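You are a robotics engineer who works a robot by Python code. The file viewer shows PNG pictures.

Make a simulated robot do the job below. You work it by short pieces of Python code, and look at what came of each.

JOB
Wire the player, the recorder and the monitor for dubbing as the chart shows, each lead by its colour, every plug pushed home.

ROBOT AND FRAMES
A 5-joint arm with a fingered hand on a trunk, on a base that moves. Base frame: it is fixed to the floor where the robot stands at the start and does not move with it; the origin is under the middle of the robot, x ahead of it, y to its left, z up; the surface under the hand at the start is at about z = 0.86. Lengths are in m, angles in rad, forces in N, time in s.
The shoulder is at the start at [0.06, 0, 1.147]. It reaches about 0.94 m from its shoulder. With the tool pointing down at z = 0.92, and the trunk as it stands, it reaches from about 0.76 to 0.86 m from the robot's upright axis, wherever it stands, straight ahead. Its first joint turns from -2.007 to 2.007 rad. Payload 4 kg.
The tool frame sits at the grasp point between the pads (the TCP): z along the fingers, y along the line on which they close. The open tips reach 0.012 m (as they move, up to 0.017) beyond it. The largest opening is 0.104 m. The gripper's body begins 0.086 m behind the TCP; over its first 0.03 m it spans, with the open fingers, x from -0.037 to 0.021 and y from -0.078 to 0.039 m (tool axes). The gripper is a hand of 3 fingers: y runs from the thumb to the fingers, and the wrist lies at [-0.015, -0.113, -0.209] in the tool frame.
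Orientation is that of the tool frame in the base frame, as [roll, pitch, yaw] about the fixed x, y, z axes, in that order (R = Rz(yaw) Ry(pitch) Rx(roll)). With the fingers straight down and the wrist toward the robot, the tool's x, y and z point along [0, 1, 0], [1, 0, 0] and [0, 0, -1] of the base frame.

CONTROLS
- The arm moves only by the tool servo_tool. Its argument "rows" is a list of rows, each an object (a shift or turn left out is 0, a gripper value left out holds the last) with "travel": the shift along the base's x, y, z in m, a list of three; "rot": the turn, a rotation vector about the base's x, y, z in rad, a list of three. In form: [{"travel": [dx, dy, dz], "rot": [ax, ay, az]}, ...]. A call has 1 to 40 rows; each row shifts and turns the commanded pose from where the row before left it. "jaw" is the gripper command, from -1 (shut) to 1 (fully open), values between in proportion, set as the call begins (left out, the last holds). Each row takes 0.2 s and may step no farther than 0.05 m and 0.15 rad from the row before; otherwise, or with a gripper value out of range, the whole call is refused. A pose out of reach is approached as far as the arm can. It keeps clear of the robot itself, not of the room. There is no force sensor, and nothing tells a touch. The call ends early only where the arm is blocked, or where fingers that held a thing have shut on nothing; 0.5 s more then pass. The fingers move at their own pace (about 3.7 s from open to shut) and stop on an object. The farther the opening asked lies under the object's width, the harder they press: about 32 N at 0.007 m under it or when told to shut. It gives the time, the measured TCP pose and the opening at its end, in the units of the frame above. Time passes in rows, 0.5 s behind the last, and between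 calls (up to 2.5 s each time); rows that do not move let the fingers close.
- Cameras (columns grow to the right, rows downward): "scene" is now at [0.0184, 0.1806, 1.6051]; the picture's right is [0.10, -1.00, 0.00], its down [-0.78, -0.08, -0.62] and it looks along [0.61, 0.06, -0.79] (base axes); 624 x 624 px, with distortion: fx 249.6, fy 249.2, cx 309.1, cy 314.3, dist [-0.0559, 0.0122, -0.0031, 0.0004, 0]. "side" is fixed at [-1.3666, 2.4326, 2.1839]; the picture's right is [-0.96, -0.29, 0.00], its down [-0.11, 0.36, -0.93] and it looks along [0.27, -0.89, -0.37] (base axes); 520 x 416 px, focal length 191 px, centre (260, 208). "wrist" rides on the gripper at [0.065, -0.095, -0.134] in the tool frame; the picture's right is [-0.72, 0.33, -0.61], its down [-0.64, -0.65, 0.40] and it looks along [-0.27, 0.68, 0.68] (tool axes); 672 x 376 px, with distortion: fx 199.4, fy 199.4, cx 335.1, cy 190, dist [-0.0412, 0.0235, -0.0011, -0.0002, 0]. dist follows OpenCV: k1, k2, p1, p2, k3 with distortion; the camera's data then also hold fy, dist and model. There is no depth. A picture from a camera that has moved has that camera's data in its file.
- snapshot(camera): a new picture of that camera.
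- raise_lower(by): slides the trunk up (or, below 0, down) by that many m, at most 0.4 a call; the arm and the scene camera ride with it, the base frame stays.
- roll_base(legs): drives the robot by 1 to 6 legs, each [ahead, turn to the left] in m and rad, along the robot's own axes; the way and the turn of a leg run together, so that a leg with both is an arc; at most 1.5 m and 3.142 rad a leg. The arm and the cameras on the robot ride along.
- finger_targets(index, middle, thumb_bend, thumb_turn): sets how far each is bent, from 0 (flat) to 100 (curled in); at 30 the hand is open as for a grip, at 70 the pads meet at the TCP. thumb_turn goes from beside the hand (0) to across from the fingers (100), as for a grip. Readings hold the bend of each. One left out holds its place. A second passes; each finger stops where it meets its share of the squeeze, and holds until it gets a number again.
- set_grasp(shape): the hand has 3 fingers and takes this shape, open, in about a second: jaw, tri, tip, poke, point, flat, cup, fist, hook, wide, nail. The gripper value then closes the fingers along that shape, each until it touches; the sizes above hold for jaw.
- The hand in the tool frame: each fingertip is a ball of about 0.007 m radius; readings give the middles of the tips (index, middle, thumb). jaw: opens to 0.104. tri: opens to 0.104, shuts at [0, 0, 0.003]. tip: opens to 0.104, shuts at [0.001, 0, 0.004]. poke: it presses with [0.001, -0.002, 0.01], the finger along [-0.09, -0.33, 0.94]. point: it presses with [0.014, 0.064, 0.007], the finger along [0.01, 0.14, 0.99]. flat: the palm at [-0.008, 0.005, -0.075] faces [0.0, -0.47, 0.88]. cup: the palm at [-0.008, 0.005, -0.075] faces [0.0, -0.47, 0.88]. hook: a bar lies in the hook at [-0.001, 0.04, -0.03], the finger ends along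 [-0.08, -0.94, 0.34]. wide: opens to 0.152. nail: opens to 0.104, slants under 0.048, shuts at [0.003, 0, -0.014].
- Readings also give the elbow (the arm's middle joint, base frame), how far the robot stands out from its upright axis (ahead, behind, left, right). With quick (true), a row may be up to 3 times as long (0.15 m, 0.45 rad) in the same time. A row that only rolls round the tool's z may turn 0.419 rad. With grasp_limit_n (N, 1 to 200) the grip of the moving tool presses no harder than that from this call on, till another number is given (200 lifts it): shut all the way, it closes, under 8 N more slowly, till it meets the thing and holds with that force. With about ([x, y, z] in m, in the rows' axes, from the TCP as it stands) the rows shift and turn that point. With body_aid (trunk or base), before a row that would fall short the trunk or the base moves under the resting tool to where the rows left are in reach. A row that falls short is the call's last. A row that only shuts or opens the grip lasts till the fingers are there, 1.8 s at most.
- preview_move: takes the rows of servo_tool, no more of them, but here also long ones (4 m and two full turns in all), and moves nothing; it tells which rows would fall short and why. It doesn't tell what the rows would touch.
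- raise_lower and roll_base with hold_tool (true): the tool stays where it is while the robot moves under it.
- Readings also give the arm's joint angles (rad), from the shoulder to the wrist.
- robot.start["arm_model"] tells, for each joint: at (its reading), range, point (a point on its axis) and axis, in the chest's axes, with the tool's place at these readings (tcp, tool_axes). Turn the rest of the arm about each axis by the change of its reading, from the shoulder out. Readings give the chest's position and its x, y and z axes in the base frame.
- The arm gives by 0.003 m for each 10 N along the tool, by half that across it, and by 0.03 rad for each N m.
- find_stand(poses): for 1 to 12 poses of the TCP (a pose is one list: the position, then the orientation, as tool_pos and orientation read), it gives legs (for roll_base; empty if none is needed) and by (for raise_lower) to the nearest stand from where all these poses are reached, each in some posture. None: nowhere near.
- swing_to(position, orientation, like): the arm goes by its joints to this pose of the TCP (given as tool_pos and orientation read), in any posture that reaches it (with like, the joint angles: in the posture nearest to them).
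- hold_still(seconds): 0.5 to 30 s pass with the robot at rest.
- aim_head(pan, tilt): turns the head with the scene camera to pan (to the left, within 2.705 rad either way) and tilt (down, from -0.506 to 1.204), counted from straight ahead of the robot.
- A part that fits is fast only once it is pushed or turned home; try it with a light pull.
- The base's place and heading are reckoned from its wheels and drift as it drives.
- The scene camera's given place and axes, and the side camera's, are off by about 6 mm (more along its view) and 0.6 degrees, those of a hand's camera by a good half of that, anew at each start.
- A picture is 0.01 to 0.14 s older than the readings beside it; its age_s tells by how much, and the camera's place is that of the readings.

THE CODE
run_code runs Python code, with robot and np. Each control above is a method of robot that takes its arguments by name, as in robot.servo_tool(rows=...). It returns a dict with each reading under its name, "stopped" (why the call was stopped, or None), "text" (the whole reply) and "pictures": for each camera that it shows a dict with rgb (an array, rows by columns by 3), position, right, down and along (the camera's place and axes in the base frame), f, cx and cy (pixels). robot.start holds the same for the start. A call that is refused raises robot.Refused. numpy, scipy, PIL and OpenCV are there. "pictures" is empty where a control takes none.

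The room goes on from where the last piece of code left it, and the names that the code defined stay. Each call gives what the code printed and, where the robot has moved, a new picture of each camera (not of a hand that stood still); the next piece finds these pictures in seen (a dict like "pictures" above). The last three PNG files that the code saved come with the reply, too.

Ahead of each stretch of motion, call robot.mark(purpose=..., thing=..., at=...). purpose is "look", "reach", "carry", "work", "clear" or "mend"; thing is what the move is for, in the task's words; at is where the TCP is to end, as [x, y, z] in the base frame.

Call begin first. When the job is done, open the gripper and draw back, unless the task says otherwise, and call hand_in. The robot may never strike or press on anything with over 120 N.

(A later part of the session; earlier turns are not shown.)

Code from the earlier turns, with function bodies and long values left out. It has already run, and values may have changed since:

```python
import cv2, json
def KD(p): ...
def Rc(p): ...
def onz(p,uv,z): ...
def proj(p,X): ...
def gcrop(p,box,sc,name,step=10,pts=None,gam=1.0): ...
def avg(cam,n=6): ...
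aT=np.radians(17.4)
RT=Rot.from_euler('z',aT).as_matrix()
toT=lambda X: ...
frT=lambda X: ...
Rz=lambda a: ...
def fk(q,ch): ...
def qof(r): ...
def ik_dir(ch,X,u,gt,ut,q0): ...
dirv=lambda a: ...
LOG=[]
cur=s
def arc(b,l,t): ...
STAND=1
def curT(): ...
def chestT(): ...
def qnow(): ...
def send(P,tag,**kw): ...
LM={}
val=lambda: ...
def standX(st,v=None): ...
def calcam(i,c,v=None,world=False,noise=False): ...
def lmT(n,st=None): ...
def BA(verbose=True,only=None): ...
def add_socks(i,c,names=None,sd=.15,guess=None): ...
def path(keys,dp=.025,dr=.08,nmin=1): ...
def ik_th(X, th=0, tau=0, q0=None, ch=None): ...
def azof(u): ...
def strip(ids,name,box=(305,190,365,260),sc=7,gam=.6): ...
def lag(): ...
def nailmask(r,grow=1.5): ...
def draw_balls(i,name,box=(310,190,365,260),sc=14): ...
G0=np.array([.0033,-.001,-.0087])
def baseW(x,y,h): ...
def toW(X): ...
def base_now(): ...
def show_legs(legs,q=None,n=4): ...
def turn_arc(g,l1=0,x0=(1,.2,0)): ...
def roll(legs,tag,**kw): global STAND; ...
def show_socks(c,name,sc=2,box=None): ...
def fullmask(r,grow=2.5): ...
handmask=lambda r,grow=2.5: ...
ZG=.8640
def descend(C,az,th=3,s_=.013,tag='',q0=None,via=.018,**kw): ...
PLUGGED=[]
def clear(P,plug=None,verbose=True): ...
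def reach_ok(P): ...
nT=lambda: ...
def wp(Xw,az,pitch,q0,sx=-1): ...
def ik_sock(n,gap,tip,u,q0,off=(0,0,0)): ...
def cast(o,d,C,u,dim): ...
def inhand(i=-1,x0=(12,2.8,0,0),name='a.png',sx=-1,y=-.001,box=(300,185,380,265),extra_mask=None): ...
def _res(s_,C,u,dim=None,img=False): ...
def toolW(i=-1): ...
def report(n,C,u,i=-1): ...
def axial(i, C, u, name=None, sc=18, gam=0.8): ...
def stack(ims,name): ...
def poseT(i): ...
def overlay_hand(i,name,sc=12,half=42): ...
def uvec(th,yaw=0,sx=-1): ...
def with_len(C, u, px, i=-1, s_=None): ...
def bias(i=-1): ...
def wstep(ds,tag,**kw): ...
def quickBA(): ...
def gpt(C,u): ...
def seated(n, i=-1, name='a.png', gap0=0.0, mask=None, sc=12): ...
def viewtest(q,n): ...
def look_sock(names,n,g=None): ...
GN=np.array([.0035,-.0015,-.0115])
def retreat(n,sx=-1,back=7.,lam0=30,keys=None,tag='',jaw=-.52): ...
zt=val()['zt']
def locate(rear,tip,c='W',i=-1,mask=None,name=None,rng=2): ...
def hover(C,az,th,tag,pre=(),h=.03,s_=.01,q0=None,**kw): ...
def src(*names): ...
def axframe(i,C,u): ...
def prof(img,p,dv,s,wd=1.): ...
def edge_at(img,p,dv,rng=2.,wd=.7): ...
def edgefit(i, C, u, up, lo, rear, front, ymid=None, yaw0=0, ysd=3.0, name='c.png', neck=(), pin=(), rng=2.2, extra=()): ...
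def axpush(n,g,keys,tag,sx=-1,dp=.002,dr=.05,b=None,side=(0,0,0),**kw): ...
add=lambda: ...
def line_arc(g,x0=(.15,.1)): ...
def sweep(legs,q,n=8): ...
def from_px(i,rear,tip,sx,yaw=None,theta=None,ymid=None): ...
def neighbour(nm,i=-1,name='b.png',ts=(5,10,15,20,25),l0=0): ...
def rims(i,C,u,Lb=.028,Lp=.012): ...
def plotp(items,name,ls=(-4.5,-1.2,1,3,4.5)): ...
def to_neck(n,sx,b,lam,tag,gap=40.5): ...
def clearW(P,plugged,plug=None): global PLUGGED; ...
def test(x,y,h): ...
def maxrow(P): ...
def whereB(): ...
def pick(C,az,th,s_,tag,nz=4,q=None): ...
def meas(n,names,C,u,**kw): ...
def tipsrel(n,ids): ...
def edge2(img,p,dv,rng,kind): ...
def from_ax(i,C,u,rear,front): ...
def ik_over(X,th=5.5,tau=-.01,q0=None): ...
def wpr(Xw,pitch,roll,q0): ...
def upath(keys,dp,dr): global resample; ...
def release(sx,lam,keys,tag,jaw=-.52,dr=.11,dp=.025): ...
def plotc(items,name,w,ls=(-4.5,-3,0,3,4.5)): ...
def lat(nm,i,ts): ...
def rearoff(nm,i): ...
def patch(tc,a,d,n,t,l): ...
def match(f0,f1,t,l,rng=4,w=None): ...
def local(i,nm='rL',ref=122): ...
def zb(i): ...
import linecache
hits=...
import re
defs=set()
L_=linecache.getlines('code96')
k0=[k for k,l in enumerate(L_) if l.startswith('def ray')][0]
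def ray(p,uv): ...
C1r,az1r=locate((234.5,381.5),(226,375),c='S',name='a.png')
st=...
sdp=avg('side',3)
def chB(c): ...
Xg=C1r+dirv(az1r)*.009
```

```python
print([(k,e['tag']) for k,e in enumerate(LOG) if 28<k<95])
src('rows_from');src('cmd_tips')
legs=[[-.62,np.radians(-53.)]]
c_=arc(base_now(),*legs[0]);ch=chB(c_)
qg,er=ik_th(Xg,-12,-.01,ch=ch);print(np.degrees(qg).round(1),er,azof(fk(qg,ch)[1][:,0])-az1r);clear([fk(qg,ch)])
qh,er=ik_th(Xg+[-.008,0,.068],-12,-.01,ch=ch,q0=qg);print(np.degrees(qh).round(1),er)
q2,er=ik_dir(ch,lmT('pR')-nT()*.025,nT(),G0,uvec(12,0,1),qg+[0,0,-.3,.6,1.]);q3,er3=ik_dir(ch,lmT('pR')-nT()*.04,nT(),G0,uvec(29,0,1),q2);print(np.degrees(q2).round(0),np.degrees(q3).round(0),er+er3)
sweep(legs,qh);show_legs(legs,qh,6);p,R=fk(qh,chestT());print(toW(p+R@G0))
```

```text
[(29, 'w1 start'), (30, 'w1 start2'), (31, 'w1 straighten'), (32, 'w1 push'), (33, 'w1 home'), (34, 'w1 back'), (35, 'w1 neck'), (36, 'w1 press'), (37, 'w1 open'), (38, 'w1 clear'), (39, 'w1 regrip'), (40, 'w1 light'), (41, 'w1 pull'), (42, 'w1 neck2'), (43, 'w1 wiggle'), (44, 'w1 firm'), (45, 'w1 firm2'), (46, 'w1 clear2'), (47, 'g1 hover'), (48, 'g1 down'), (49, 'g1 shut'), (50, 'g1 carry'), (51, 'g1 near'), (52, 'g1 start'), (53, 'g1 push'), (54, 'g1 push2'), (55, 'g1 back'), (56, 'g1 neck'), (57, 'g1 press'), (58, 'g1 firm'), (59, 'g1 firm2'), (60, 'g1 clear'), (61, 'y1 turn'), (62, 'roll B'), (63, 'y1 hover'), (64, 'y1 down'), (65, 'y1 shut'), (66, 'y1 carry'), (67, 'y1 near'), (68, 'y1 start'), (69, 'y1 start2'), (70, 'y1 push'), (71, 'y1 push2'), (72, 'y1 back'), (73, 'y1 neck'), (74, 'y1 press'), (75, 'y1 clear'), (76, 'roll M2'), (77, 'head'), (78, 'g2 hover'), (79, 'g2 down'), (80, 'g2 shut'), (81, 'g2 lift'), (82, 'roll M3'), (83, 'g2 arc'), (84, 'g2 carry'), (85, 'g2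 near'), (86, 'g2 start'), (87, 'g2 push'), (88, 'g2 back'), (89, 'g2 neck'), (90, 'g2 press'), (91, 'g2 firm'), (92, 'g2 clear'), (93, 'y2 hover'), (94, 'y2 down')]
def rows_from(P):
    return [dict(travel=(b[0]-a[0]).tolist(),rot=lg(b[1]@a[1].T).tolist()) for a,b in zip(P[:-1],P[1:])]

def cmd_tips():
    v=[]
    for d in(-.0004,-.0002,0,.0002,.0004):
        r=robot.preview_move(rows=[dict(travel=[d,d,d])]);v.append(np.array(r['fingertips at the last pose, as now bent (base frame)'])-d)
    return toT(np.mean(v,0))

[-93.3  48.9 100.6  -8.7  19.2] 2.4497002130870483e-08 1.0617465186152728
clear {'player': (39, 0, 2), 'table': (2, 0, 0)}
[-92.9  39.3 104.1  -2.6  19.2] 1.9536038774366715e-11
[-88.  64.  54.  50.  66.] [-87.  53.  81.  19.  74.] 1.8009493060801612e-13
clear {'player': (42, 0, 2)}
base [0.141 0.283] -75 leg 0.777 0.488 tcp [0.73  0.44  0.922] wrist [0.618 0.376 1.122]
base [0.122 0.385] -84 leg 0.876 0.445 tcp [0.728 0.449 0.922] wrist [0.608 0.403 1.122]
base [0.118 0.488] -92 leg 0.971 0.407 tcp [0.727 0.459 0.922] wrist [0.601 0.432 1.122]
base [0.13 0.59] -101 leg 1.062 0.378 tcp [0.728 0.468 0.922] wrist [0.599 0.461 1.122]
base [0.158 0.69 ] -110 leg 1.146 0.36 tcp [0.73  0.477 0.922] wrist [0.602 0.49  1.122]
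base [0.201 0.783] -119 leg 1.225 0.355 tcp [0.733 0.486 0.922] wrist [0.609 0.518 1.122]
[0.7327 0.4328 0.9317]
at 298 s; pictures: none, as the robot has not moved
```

```python
wstep([[1.6,0,0],[1.4,0,0]],'r2 firm');print(lag());p,R=toolW();print('GN',((p+R@GN-LM['rR'](val()))*1e3).round(2))
seated('rR');seated('rL',name='c.png');seated('rV',name='c.png')
strip([-2,-1],'b.png',box=(260,180,365,300),sc=6)
def k1(q):
    q_,er=ik_dir(chestT(),lmT([.752,.165,.945]),dirv(azof(nT())+10),G0,uvec(24,0,1),q);assert er<1e-4;return q_
Prel=release(1,27,[k1,qh],'r2 clear',dp=.035)
for p_,R_ in Prel:print(toW(p_+R_@G0).round(3),round(azof(R_[:,0])-azof(nT()),1))
```

```text
r2 firm t 298.4 stop None tcp [0.6761, 0.3212, 0.8891] w 0.0034 tips [[0.003, 0.0058, -0.0142], [-0.0088, -0.0012, -0.058], [0.0017, -0.0105, -0.0161]] bend [76.0, 100.0, 50.0, 100.0] q [-63.3  41.2 106.9   9.7 106. ] base [0.0768, 0.2131, -0.888] chz 1.1458
  T [0.7386 0.1063 0.8898] moved mm [ 0.27 -0.44 -0.51] deg [ 0.    0.04 -0.03]
[-11.53   0.34  -0.6 ]
GN [-35.33   0.28  -0.02]
rR gap mm, side mm, tilt deg [ 0.92 -1.26 -0.63] rms 4.4
rL gap mm, side mm, tilt deg [ 0.57  0.16 -0.81] rms 7.5
rV gap mm, side mm, tilt deg [0.45 0.44 0.53] rms 5.5
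27 (np.float64(0.019824868145634732), np.float64(0.1364650718107374))
clear {'player': (33, 14, 2), 'rec': (32, 0, 0), 'table': (37, 0, 5), 'pL': (38, 15, 1), 'oV': (51, 0, 3), 'pV': (38, 13, 1), 'rV': (37, 7, 1), 'rL': (30, 0, 7)}
[0.79  0.13  0.898] -19.8
[0.784 0.13  0.898] -19.8
[0.78  0.13  0.898] -19.8
[0.78  0.13  0.898] -19.8
[0.78  0.13  0.898] -19.8
[0.776 0.123 0.912] -18.9
[0.769 0.126 0.927] -16.0
[0.761 0.138 0.937] -12.3
[0.755 0.154 0.944] -8.0
[0.751 0.17  0.945] -3.0
[0.749 0.187 0.945] 2.7
[0.747 0.205 0.945] 9.1
[0.745 0.224 0.945] 16.3
[0.743 0.244 0.944] 24.0
[0.742 0.264 0.944] 32.1
[0.74  0.284 0.943] 40.6
[0.739 0.304 0.942] 49.0
[0.738 0.323 0.941] 57.2
[0.737 0.342 0.94 ] 65.0
[0.736 0.358 0.939] 72.1
[0.735 0.373 0.938] 78.4
[0.734 0.387 0.936] 83.9
[0.734 0.399 0.935] 88.6
[0.733 0.409 0.934] 92.7
[0.733 0.418 0.934] 96.1
[0.733 0.425 0.933] 99.1
[0.732 0.433 0.932] 101.9
at 298 s; pictures: scene, wrist, side, a.png, c.png, b.png
```

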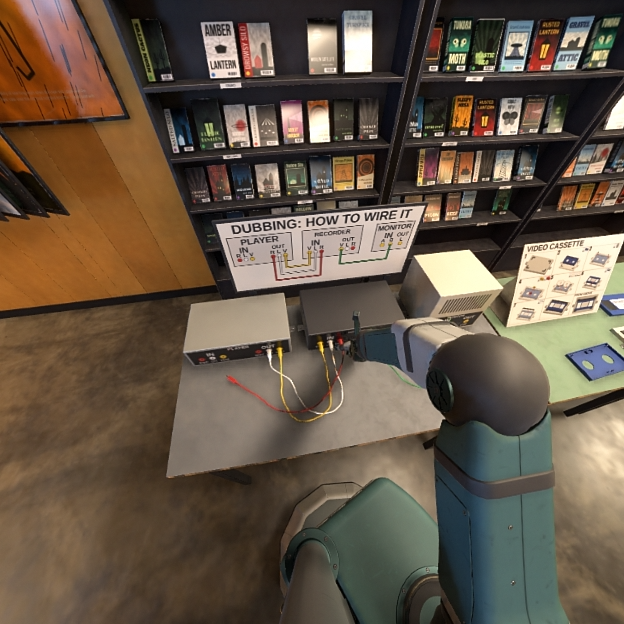

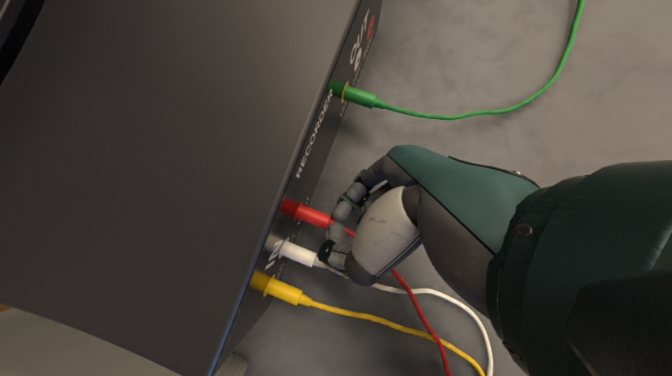

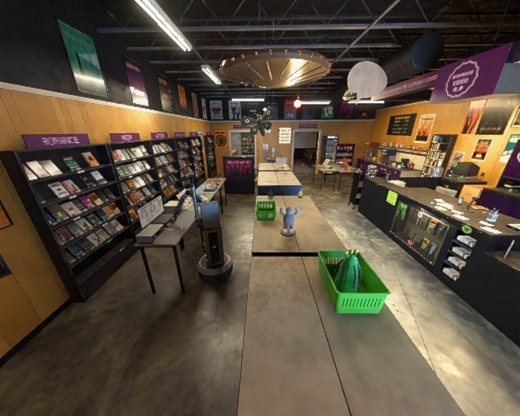

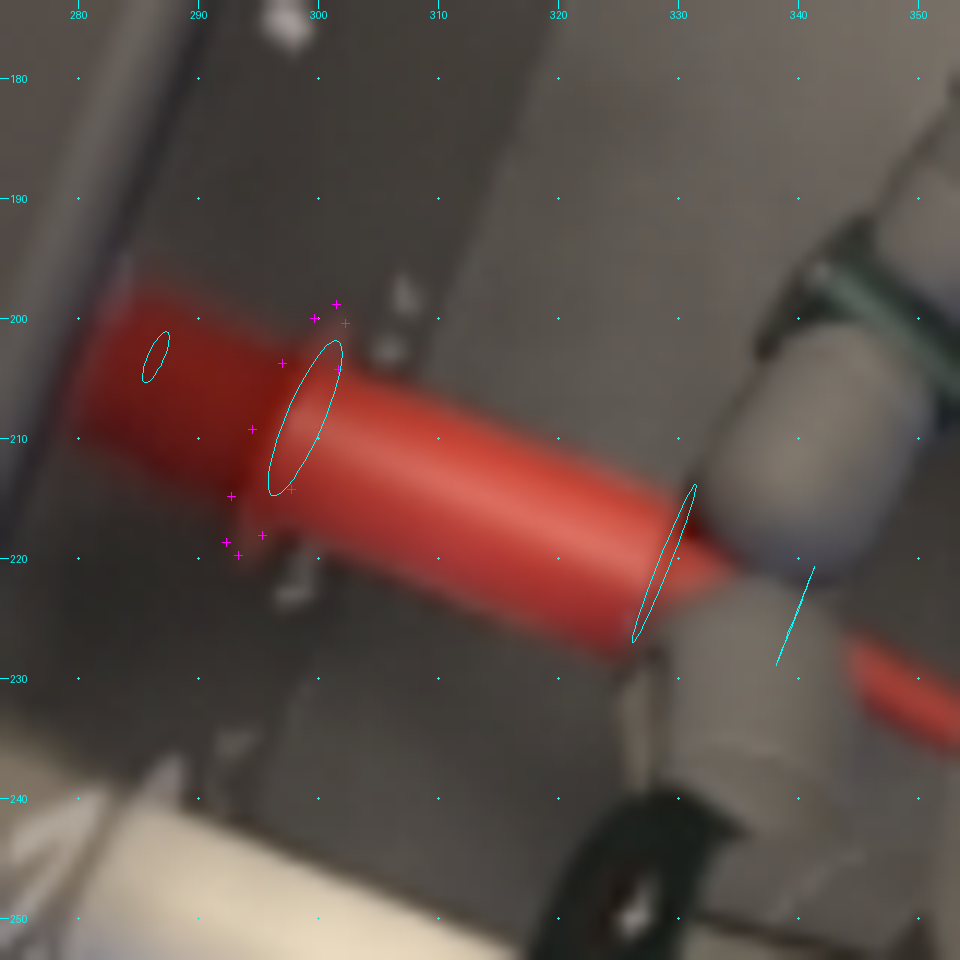

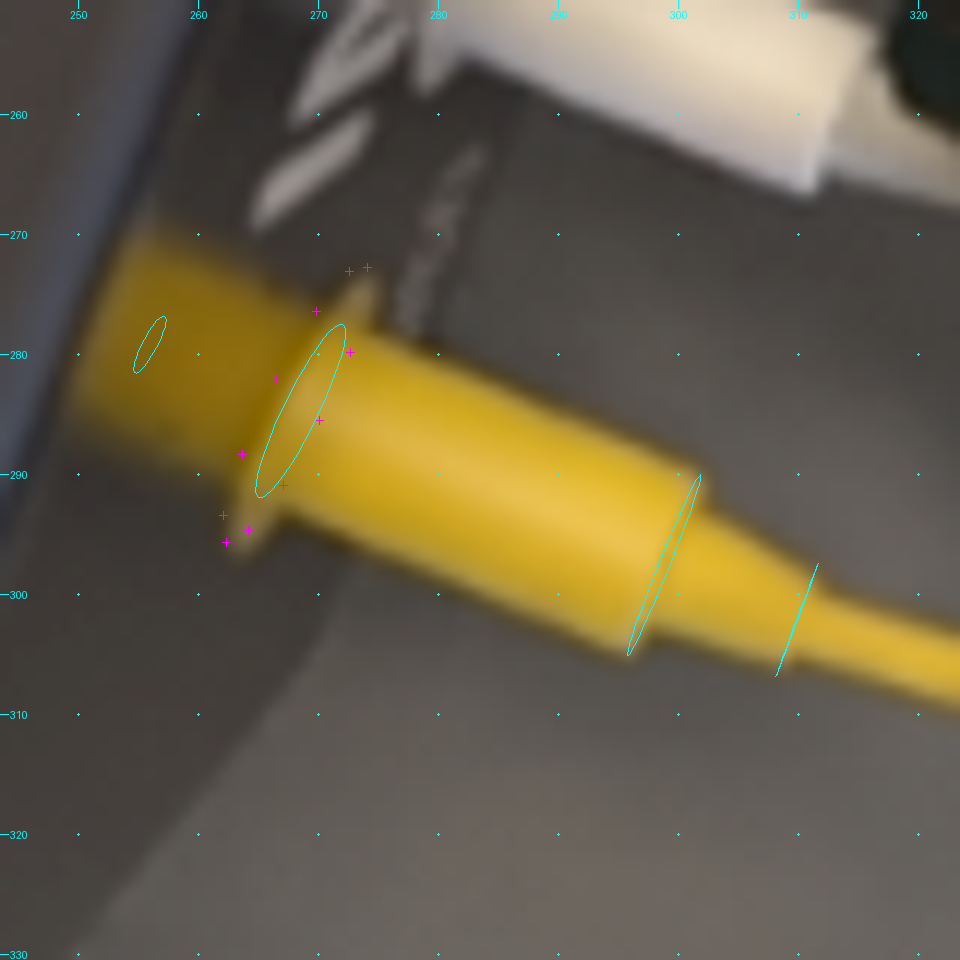

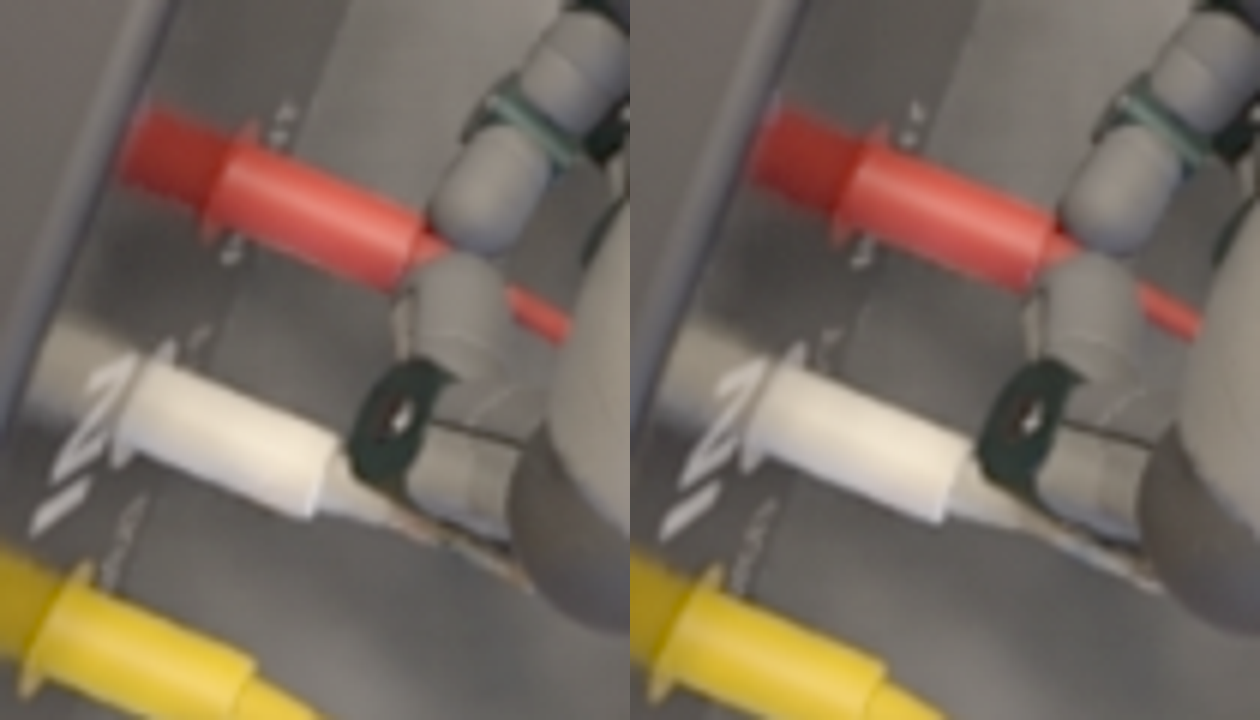

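```python
robot.mark(purpose='clear',thing='red plug in the recorder IN R socket',at=frT(Prel[-1][0]).tolist())
send(Prel,'r2 clear',jaw=-.5,grasp_limit_n=20);PLUGGED.append('rR')
assert LOG[-1]['r']['stopped'] is None and sweep(legs,qnow())>.03
robot.mark(purpose='reach',thing='other plug of the red lead',at=frT(Xg).tolist())
roll([[float(a),float(b_)] for a,b_ in legs],'roll L');whereB()
show_socks('W','a.png');show_socks('S','b.png')
```

```text
r2 clear t 304.0 stop None tcp [0.5524, 0.5969, 0.9243] w 0.027 tips [[0.0018, 0.0215, -0.0145], [-0.0088, -0.0045, -0.0467], [0.0024, -0.0212, -0.0147]] bend [71.0, 93.0, 50.0, 100.0] q [-92.9  39.2 104.2  -2.6  18.8] base [0.0768, 0.2131, -0.888] chz 1.1462
  n 26 T [0.7042 0.4029 0.9232] err mm [ 0.8  -1.54  0.41] deg [-0.14 -0.11  0.44]
clear {'player': (42, 0, 2)}
roll L t 308.1 stop None tcp [0.5295, 0.6334, 0.9246] w 0.027 tips [[0.0018, 0.0215, -0.0145], [-0.0088, -0.0045, -0.0467], [0.0024, -0.0212, -0.0147]] bend [71.0, 93.0, 50.0, 100.0] q [-92.9  39.1 104.1  -2.5  18.9] base [-0.0592, 0.8008, -1.841] chz 1.1466
base W [   0.201    0.787 -120.554]
W {'pR': [346.1, 167.6], 'pL': [364.4, 168.1], 'pV': [380.4, 168.5], 'iR': [182.3, 164.0], 'iL': [225.3, 164.9], 'iV': [261.0, 165.7], 'rV': [428.3, 169.7], 'rL': [437.5, 170.0], 'rR': [445.8, 170.2], 'oV': [468.9, 170.8], 'oL': [474.7, 170.9], 'oR': [480.0, 171.0], 'mA': [502.4, 171.5], 'mB': [507.7, 171.7], 'mO': [513.3, 171.8]}
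S {'pR': [238.4, 345.7], 'pL': [244.3, 338.0], 'pV': [250.0, 330.5], 'iR': [202.0, 393.4], 'iL': [209.5, 383.6], 'iV': [216.6, 374.3], 'rV': [270.5, 303.8], 'rL': [275.1, 297.7], 'rR': [279.6, 291.9], 'oV': [293.5, 273.9], 'oL': [297.3, 269.0], 'oR': [301.0, 264.2], 'mA': [318.0, 242.2], 'mB': [322.4, 236.6], 'mO': [327.3, 230.2]}
at 308 s; pictures: scene, wrist, side, a.png, b.png
```

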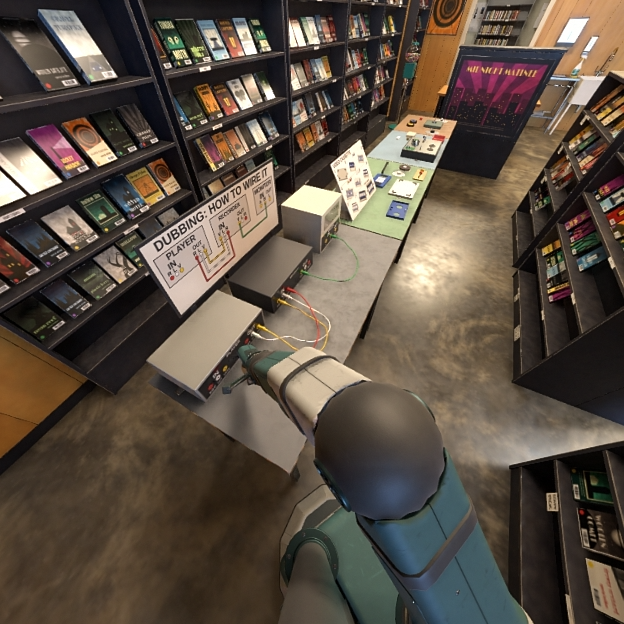

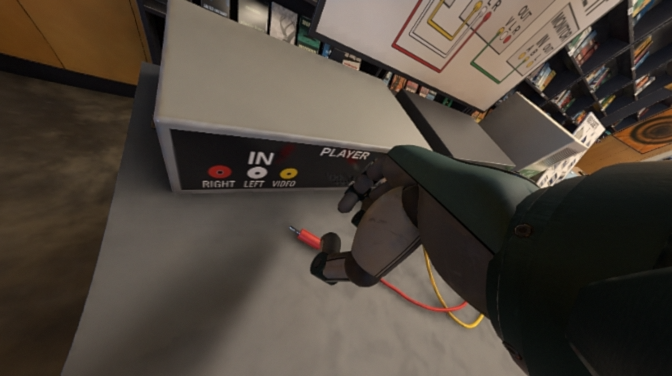

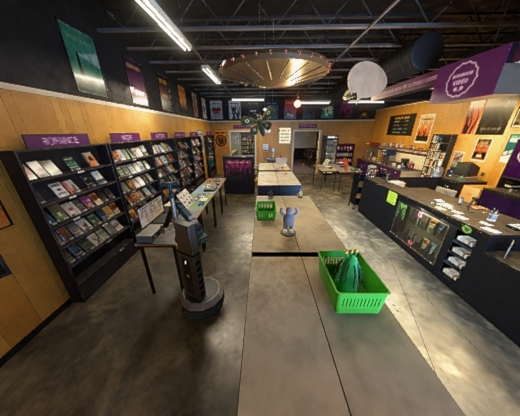

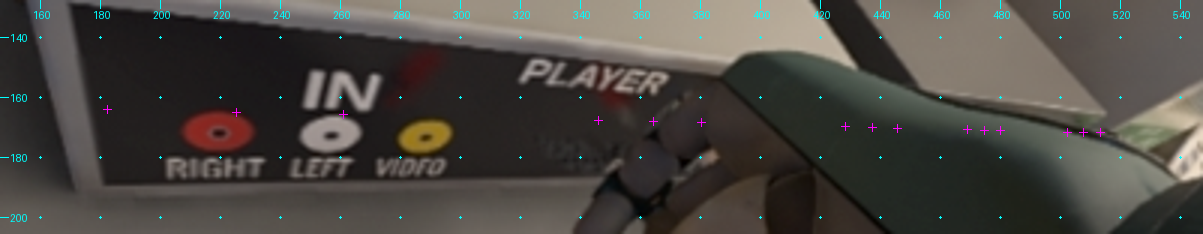

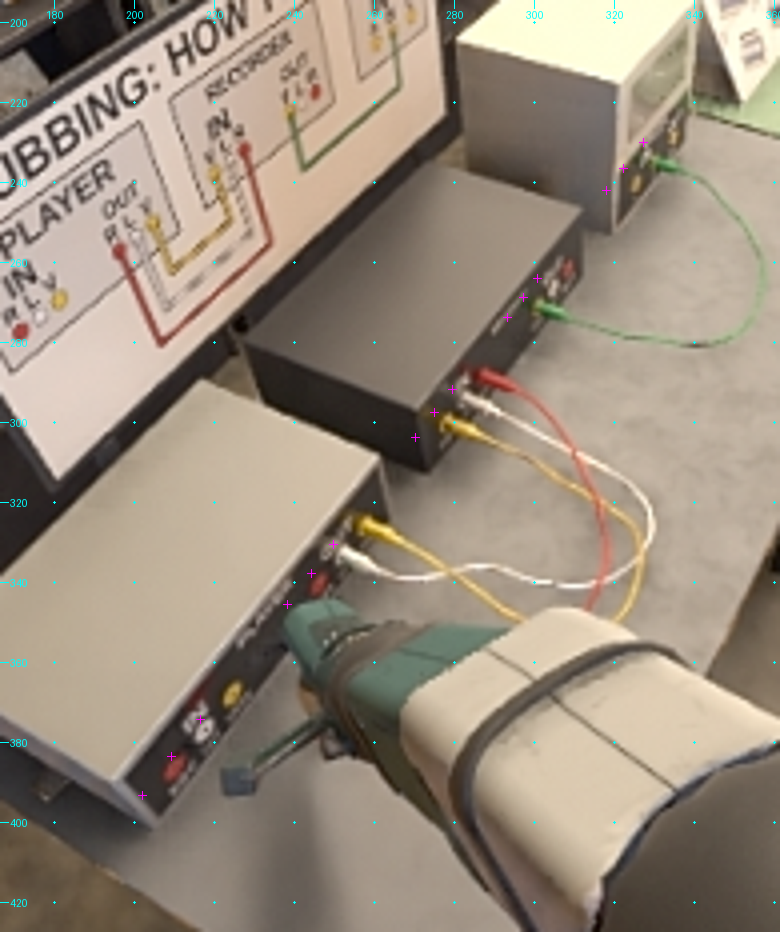

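```python
add_socks(-1,'W',['iR','iL','iV'],.15,dict(iR=(219.3,171.5),iL=(256.7,172.3),iV=(288.3,173)))
add_socks(-1,'S',['iR','iV','pR','oR','mA','mO'],.3,dict(iR=(210.3,386.5),iV=(224.6,367.6),pR=(246,340),oR=(308.3,261.5),mA=(325.2,240.3),mO=(334.6,228.7)))
BA(1);whereB()
gcrop(LOG[-1]['W'],(275,210,345,270),14,'b.png',10,gam=.8)
```

```text
note 137 W iL [256.7 172.3] [256.9 172.5] [10.58  0.69  8.5 ]
137 W {'iR': [0.0, -0.0], 'iL': [-0.0, 0.0], 'iV': [-0.0, -0.0]}
137 S {'iR': [0.2, -0.2], 'iV': [0.0, 0.0], 'pR': [-0.0, 0.2], 'oR': [-0.1, 0.2], 'mA': [0.1, -0.1], 'mO': [-0.1, 0.0]}
tips [[1.2, 0.7], [-0.4, 0.5], [1.1, -0.9], [0.3, 0.5], [1.4, 0.4], [0.9, 1.5], [0.2, 1.7], [1.0, 1.6], [1.6, 1.7]]
cost 713.6 762 | dW0 0.6±0.1, wW0 5.7±0.5, dW1 0.5±0.1, wW1 -3.3±0.4, dW2 -6.4±0.2, wW2 9.2±0.3, zt 859.3±0.8, zs 899.8±0.2, dXr 0.0±0.1, dXm 0.2±0.3, sp 34.0±0.0, YrL 162.8±0.1, YoL -19.0±0.1, dXf 1.1±0.7, st8x 54.5±0.6, st8y 57.5±0.4, st8a 64.8±1.5
base W [   0.204    0.801 -119.221]
at 308 s; pictures: b.png
```

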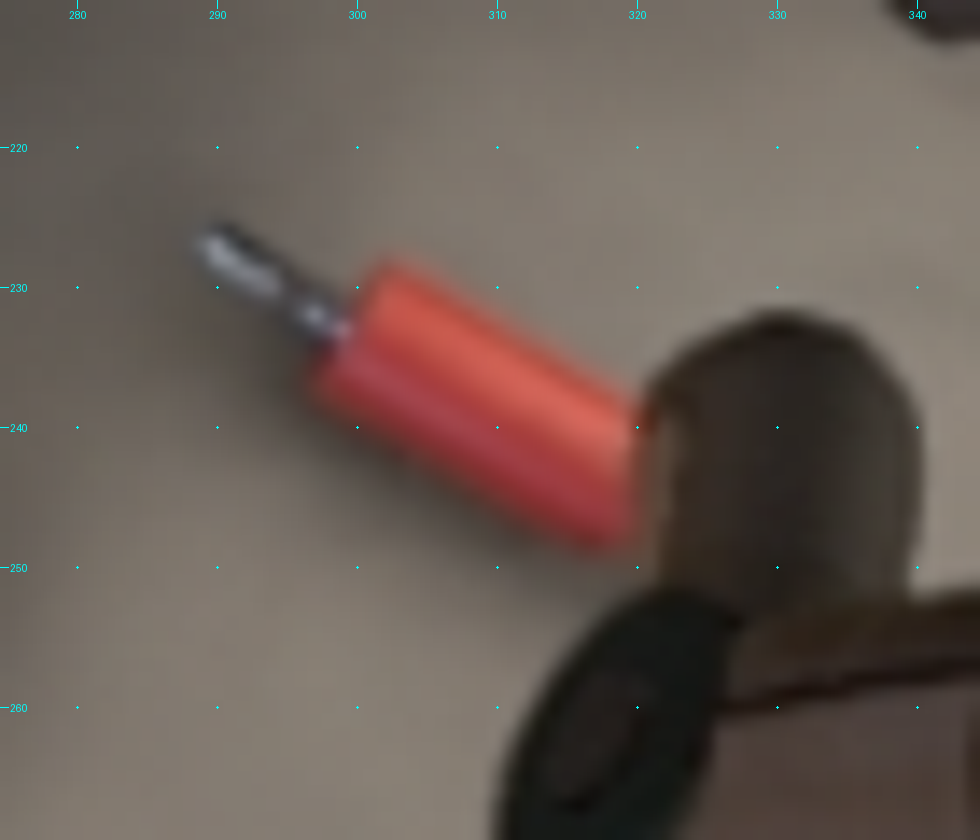

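```python
C1r,az1r=locate((319.8,244.3),(290.3,227.3),mask=nailmask(LOG[-1]['r']),name='a.png');print('W',toW(C1r),az1r-azof(nT()),'bias',bias()*1e3)
C1q=C1r-bias()*[1,1,0]
Xg=C1q+dirv(az1r)*.0095;Xg[2]=ZG
for th in(-8,-10,-12):
    qg,er=ik_th(Xg,th,-.01,q0=qnow());print(th,np.degrees(qg).round(1),'mis',round(azof(fk(qg,chestT())[1][:,0])-az1r,1))
for lam,gp in((10,.042),(12,.027),(18,.022),(24,.017),(29,.04),(29,.024)):
    q2,er=ik_dir(chestT(),lmT('pR')-nT()*gp,nT(),G0,uvec(lam,0,1),np.radians([-86,58,70,30,68]));print(lam,gp,np.degrees(q2).round(0),round(er,5))
p,R=curT();print(toW(p+R@G0))
```

```text
hand-picked [0.6978 0.4292 0.8653] 0.0395 45.8
plug [0.6971 0.4291 0.8653] 45.3 [0.119  0.1167 0.2242] 4.3
W [0.7369 0.4827 0.8653] 49.03613366599555 bias [0.0509 0.0493 0.0009]
-8 [-92.4  49.4  98.3  -6.1  13. ] mis 3.9
-10 [-92.3  49.4  98.8  -6.9  16.1] mis 1.3
-12 [-92.2  49.4  99.4  -8.   19.2] mis -1.2
10 0.042 [-86.  64.  55.  52.  62.] 0.0
12 0.027 [-87.  65.  52.  51.  64.] 0.0
18 0.022 [-87.  62.  61.  41.  68.] 0.0
24 0.017 [-87.  59.  67.  31.  71.] 0.0
29 0.04 [-86.  54.  79.  19.  72.] 0.0
29 0.024 [-87.  56.  75.  21.  73.] 0.0
[0.7334 0.5008 0.933 ]
at 308 s; pictures: a.png
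```

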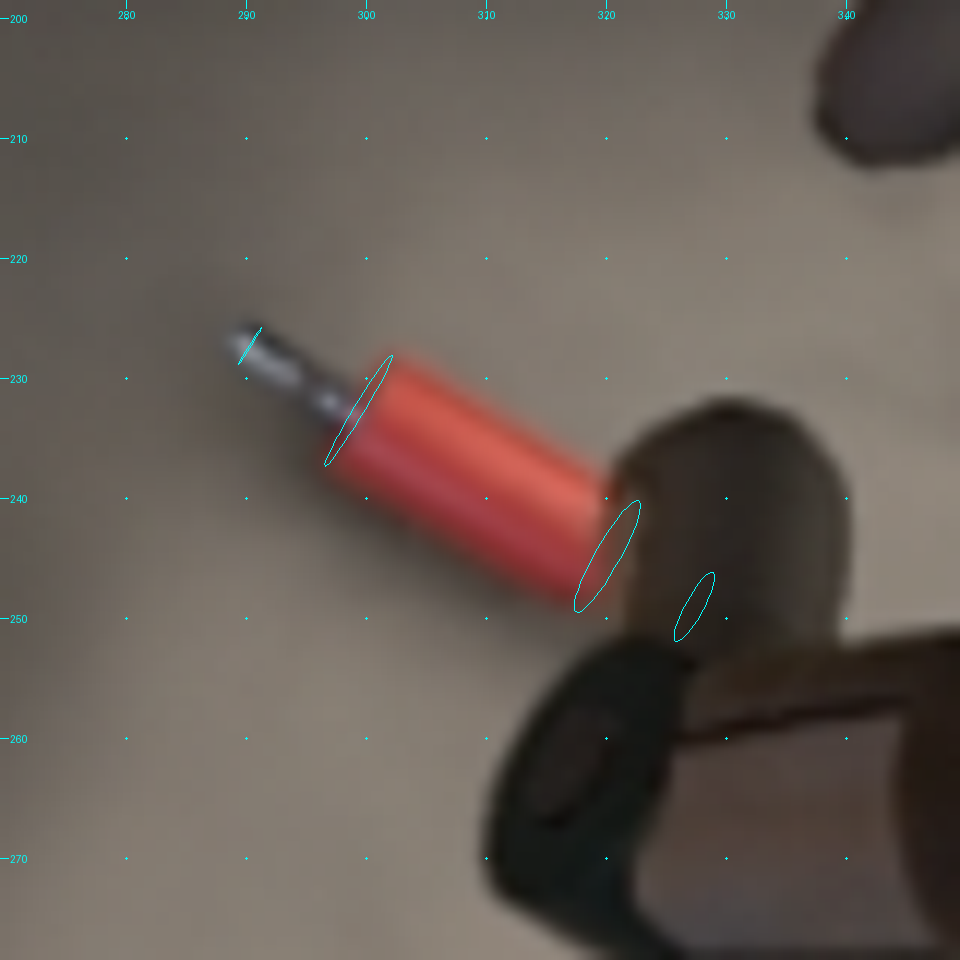

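```python
qa,er=ik_th(Xg+[0,0,.02],-10.5,-.01,q0=qnow());qb,er2=ik_th(Xg,-10.5,-.01,q0=qa);assert er+er2<1e-4
assert clear(path([qa,qb],dp=.011,dr=.06))>.02
robot.mark(purpose='reach',thing='other plug of the red lead',at=frT(fk(qb,chestT())[0]).tolist())
pick(C1q,az1r,-10.5,.0095,'r1',nz=4,q=[qa,qb])
strip([-2,-1],'a.png',box=(295,180,375,265),sc=8)
```

```text
clear {'player': (37, 6, 2), 'table': (2, 8, 0)}
r1 down t 310.1 stop None tcp [0.5412, 0.6239, 0.8558] w 0.027 tips [[0.0018, 0.0215, -0.0145], [-0.0088, -0.0045, -0.0467], [0.0024, -0.0212, -0.0147]] bend [71.0, 93.0, 50.0, 100.0] q [-92.4  49.5  98.5  -6.5  17.3] base [-0.0592, 0.8008, -1.841] chz 1.1466
  n 8 T [0.7041 0.4342 0.8547] err mm [ 0.7   0.35 -0.14] deg [ 0.31  0.06 -0.01]
off [-0.7 -0.3  0.1]
r1 shut t 311.6 stop None tcp [0.5411, 0.6245, 0.8533] w 0.0071 tips [[0.0045, 0.0091, -0.0145], [-0.0093, -0.0039, -0.0506], [0.0032, -0.0134, -0.0159]] bend [75.0, 95.0, 50.0, 100.0] q [-92.4  49.6  98.6  -6.8  17.3] base [-0.0592, 0.8008, -1.841] chz 1.1466
  T [0.7024 0.4337 0.8543] moved mm [-1.69 -0.42 -0.43] deg [-0.05  0.02  0.02]
[-0.85  0.39  0.31]
at 312 s; pictures: scene, wrist, side, a.png
```

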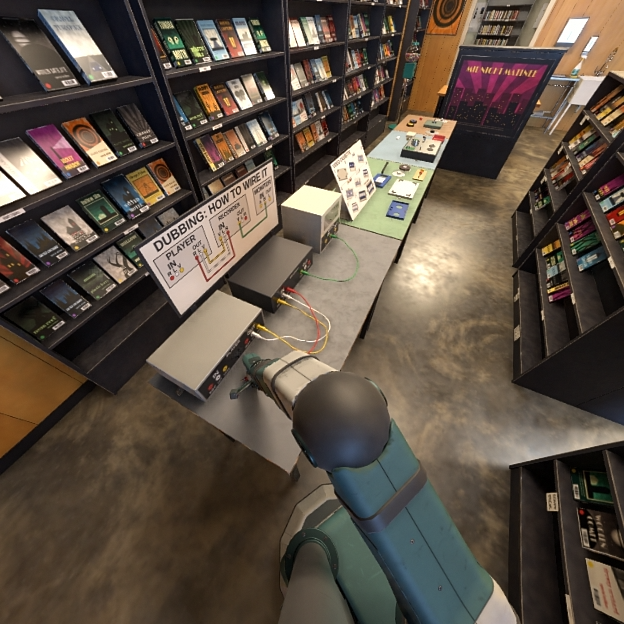

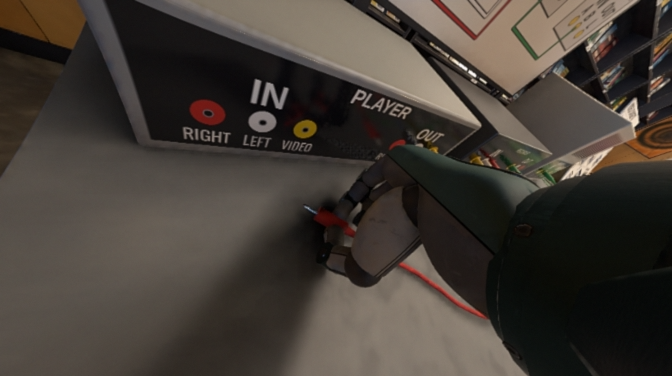

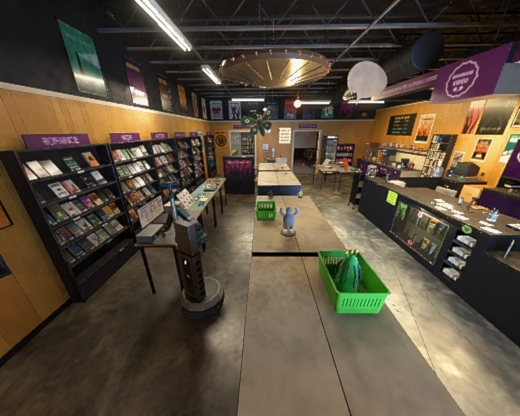

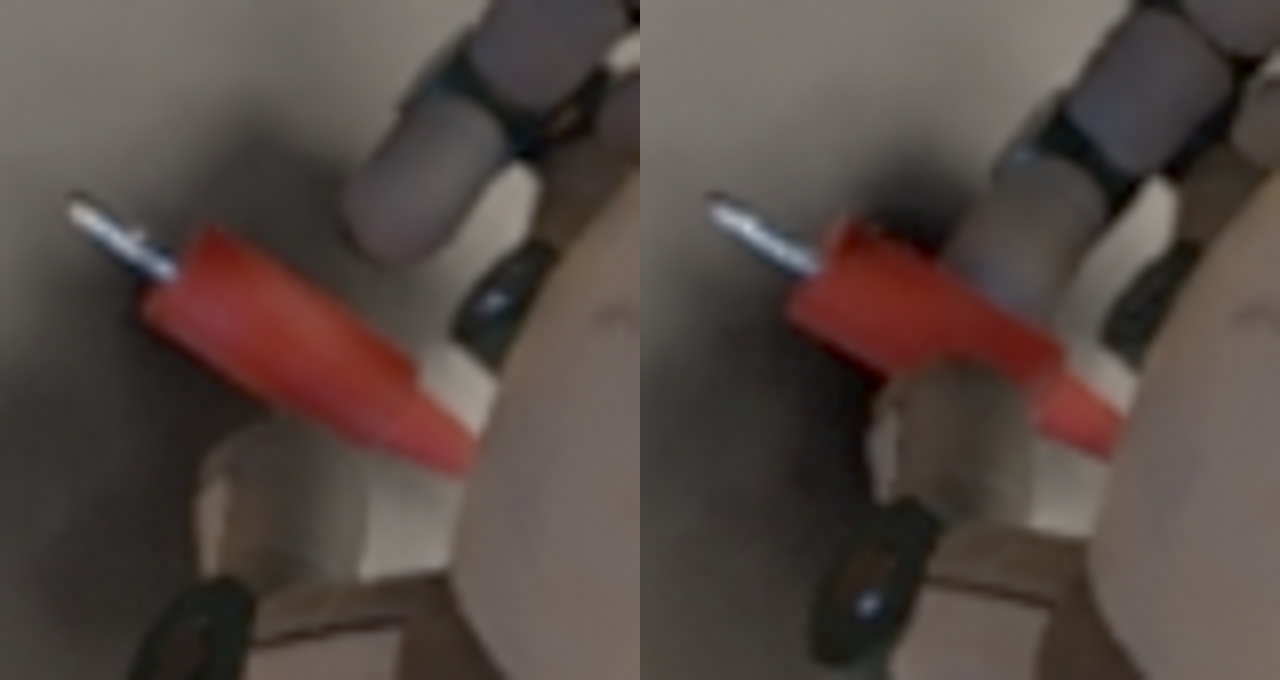

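```python
LOG[-1]['W']=avg('wrist',14);I1=len(LOG)-1
for i in(I1-1,I1):add_socks(i,'W',['iR','iL','iV'],.15)
BA(2)
res={}
for i,(rr,tt) in((I1-1,((343.5,231),(305,205.5))),(I1,((344,229),(305,205.5)))):
    C_,az_=locate(rr,tt,i=i,mask=nailmask(LOG[i]['r']));p,R=toolW(i);c_=R.T@(toW(C_)-p);u_=R.T@standX(STAND)[0]@dirv(az_);res[i]=(c_,u_)
    print(i,'in tool',c_,u_,'grip pt',gpt(c_,u_),'theta',np.degrees(np.arcsin(u_[2])).round(1),'yaw',np.degrees(np.arcsin(u_[1])).round(1),rims(i,c_,u_),'bias',(bias(i)*1e3).round(2))
stack([axial(i,*res[i]) for i in res],'a.png')
plotc([(i,*res[i],0) for i in res],'b.png',[.3,.59,.11],ls=(-4.5,-3.3,0,3.3,4.5))
```

```text
138 W {'iR': [-0.1, -0.0], 'iL': [0.1, 0.0], 'iV': [0.2, 0.0]}
139 W {'iR': [0.1, -0.1], 'iL': [-0.1, 0.0], 'iV': [-0.1, 0.0]}
tips [[1.2, 0.7], [-0.4, 0.5], [1.1, -0.9], [0.3, 0.5], [1.4, 0.4], [0.9, 1.5], [0.2, 1.7], [1.0, 1.6], [1.6, 1.7]]
cost 723.7 774 | dW0 0.6±0.1, wW0 5.7±0.5, dW1 0.5±0.1, wW1 -3.3±0.4, dW2 -6.4±0.2, wW2 9.3±0.3, zt 859.3±0.8, zs 899.8±0.2, dXr 0.0±0.1, dXm 0.2±0.3, sp 34.0±0.0, YrL 162.8±0.1, YoL -19.0±0.1, dXf 1.1±0.7, st8x 54.3±0.4, st8y 57.5±0.2, st8a 64.3±1.3
hand-picked [0.6971 0.429  0.8653] 0.0397 44.4
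plug [0.7027 0.4253 0.8653] 56.3 [0.0676 0.0581 0.1466] 6.68
138 in tool [-0.0049  0.0051 -0.0113] [ 0.9666 -0.181   0.1812] grip pt [ 0.0035  0.0035 -0.0097] theta 10.4 yaw -10.4 [31.8907 15.6986  3.0932] bias [-0.21 -0.39  0.38]
hand-picked [0.6971 0.429  0.8653] 0.0392 47.5
plug [0.6958 0.4307 0.8653] 44.8 [0.0866 0.0852 0.1964] 7.02
139 in tool [-0.005  -0.0024 -0.0126] [0.9826 0.0195 0.1848] grip pt [ 0.0035 -0.0022 -0.011 ] theta 10.7 yaw 1.1 [33.7122 15.1577  1.5031] bias [ 0.14  0.43 -0.36]
138 model length px 30.92 a [344.5465 224.4138] d [-0.9163 -0.4004]
139 model length px 32.57 a [343.0212 230.7552] d [-0.8366 -0.5479]
at 312 s; pictures: a.png, b.png
```

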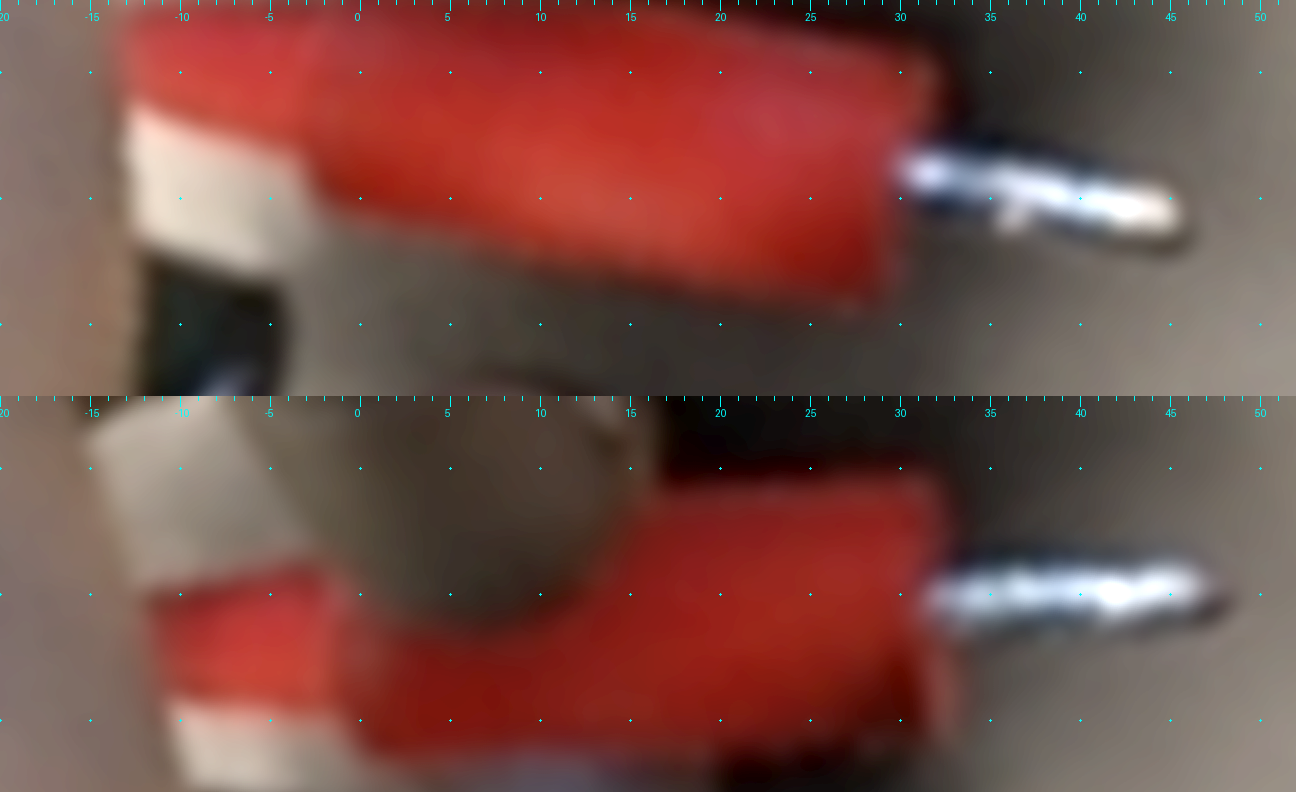

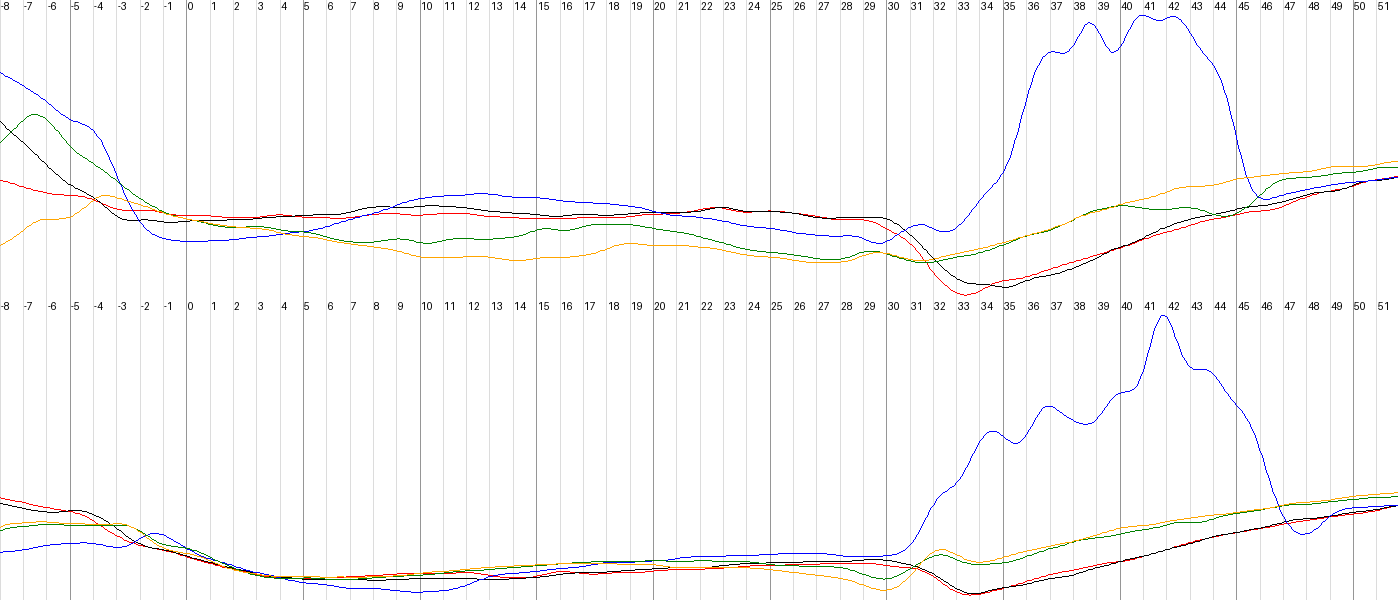

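```python
def red_edge(img,p,n,sg,l0=0):
    s=np.arange(4,10.5,.05);I=prof(img,p+n*l0,n*sg,s,.7);y=I@[1,-.5,-.5];gd=-(y[20:]-y[:-20]);return l0+sg*s[10:-10][np.argmax(gd)]
def imgline(i,C,u,up,lo,verbose=True):
    tc,a,d,n=axframe(i,C,u);rows=[];y=[]
    def hw(t):
        X=C+u*t/1.13e3;w=np.cross(u,X-tc['position']);w/=np.linalg.norm(w);return abs((proj(tc,X+w*.006)-proj(tc,X-w*.006))@n/2)
    for sg,ts in((-1,up),(1,lo)):
        for t in ts:rows.append([1,t,sg]);y.append(red_edge(tc['rgb'],a+d*t,n,sg)-sg*hw(t))
    x=np.linalg.lstsq(np.array(rows,float),np.array(y),rcond=None)[0]
    if verbose:print(i,'line l0,slope,dw',x.round(3),'res',(np.array(y)-np.array(rows)@x).round(1).tolist())
    return x
def ontable(i,rear,tipp):
    w=calcam(i,'W',None,True,True);A=onz(w,rear,zt+.006);B=onz(w,tipp,zt+.006);p,R=toolW(i);u_=(B-A)/np.linalg.norm(B-A);return R.T@(A-p),R.T@u_
res={I1-1:ontable(I1-1,(343.5,231),(305,205.5)),I1:ontable(I1,(344,229),(305,205.5))}
for i,up in((I1-1,range(10,29,2)),(I1,range(19,29,2))):
    for it in range(2):
        x=imgline(i,*res[i],up,range(3,29,2),it==1);tc,a,d,n=axframe(i,*res[i]);res[i]=ontable(i,a+n*x[0],a+d*45+n*(x[0]+45*x[1]))
    c_,u_=res[i];print(i,'in tool',c_,u_,'grip pt',gpt(c_,u_),'theta',np.degrees(np.arcsin(u_[2])).round(1),'yaw',np.degrees(np.arcsin(u_[1])).round(1),rims(i,c_,u_))
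stack([axial(i,*res[i],gam=.6) for i in res],'a.png')
```

```text
138 line l0,slope,dw [0.003 0.    0.034] res [0.3, 0.3, 0.1, -0.2, -0.3, -0.3, -0.2, 0.1, 0.1, 0.0, -0.1, -0.1, -0.2, -0.1, 0.0, 0.1, 0.1, 0.1, 0.2, 0.1, 0.1, 0.1, -0.3]
138 in tool [-0.0061 -0.0012 -0.0116] [0.9826 0.015  0.1854] grip pt [ 0.0035 -0.0011 -0.0098] theta 10.7 yaw 0.9 [33.3258 15.0458  1.5813]
139 line l0,slope,dw [ 0.019 -0.001  0.048] res [-0.4, -0.0, 0.2, 0.2, 0.0, 0.3, -0.0, -0.2, -0.2, 0.1, 0.0, 0.1, 0.1, -0.1, 0.1, -0.1, -0.3, 0.2]
139 in tool [-0.0053  0.0001 -0.0126] [ 0.9818 -0.0462  0.1843] grip pt [ 0.0035 -0.0004 -0.011 ] theta 10.6 yaw -2.6 [33.1856 15.3919  2.0676]
138 model length px 32.21 a [343.6429 230.7841] d [-0.8387 -0.5446]
139 model length px 32.09 a [344.1581 228.7368] d [-0.8649 -0.502 ]
at 312 s; pictures: a.png
```

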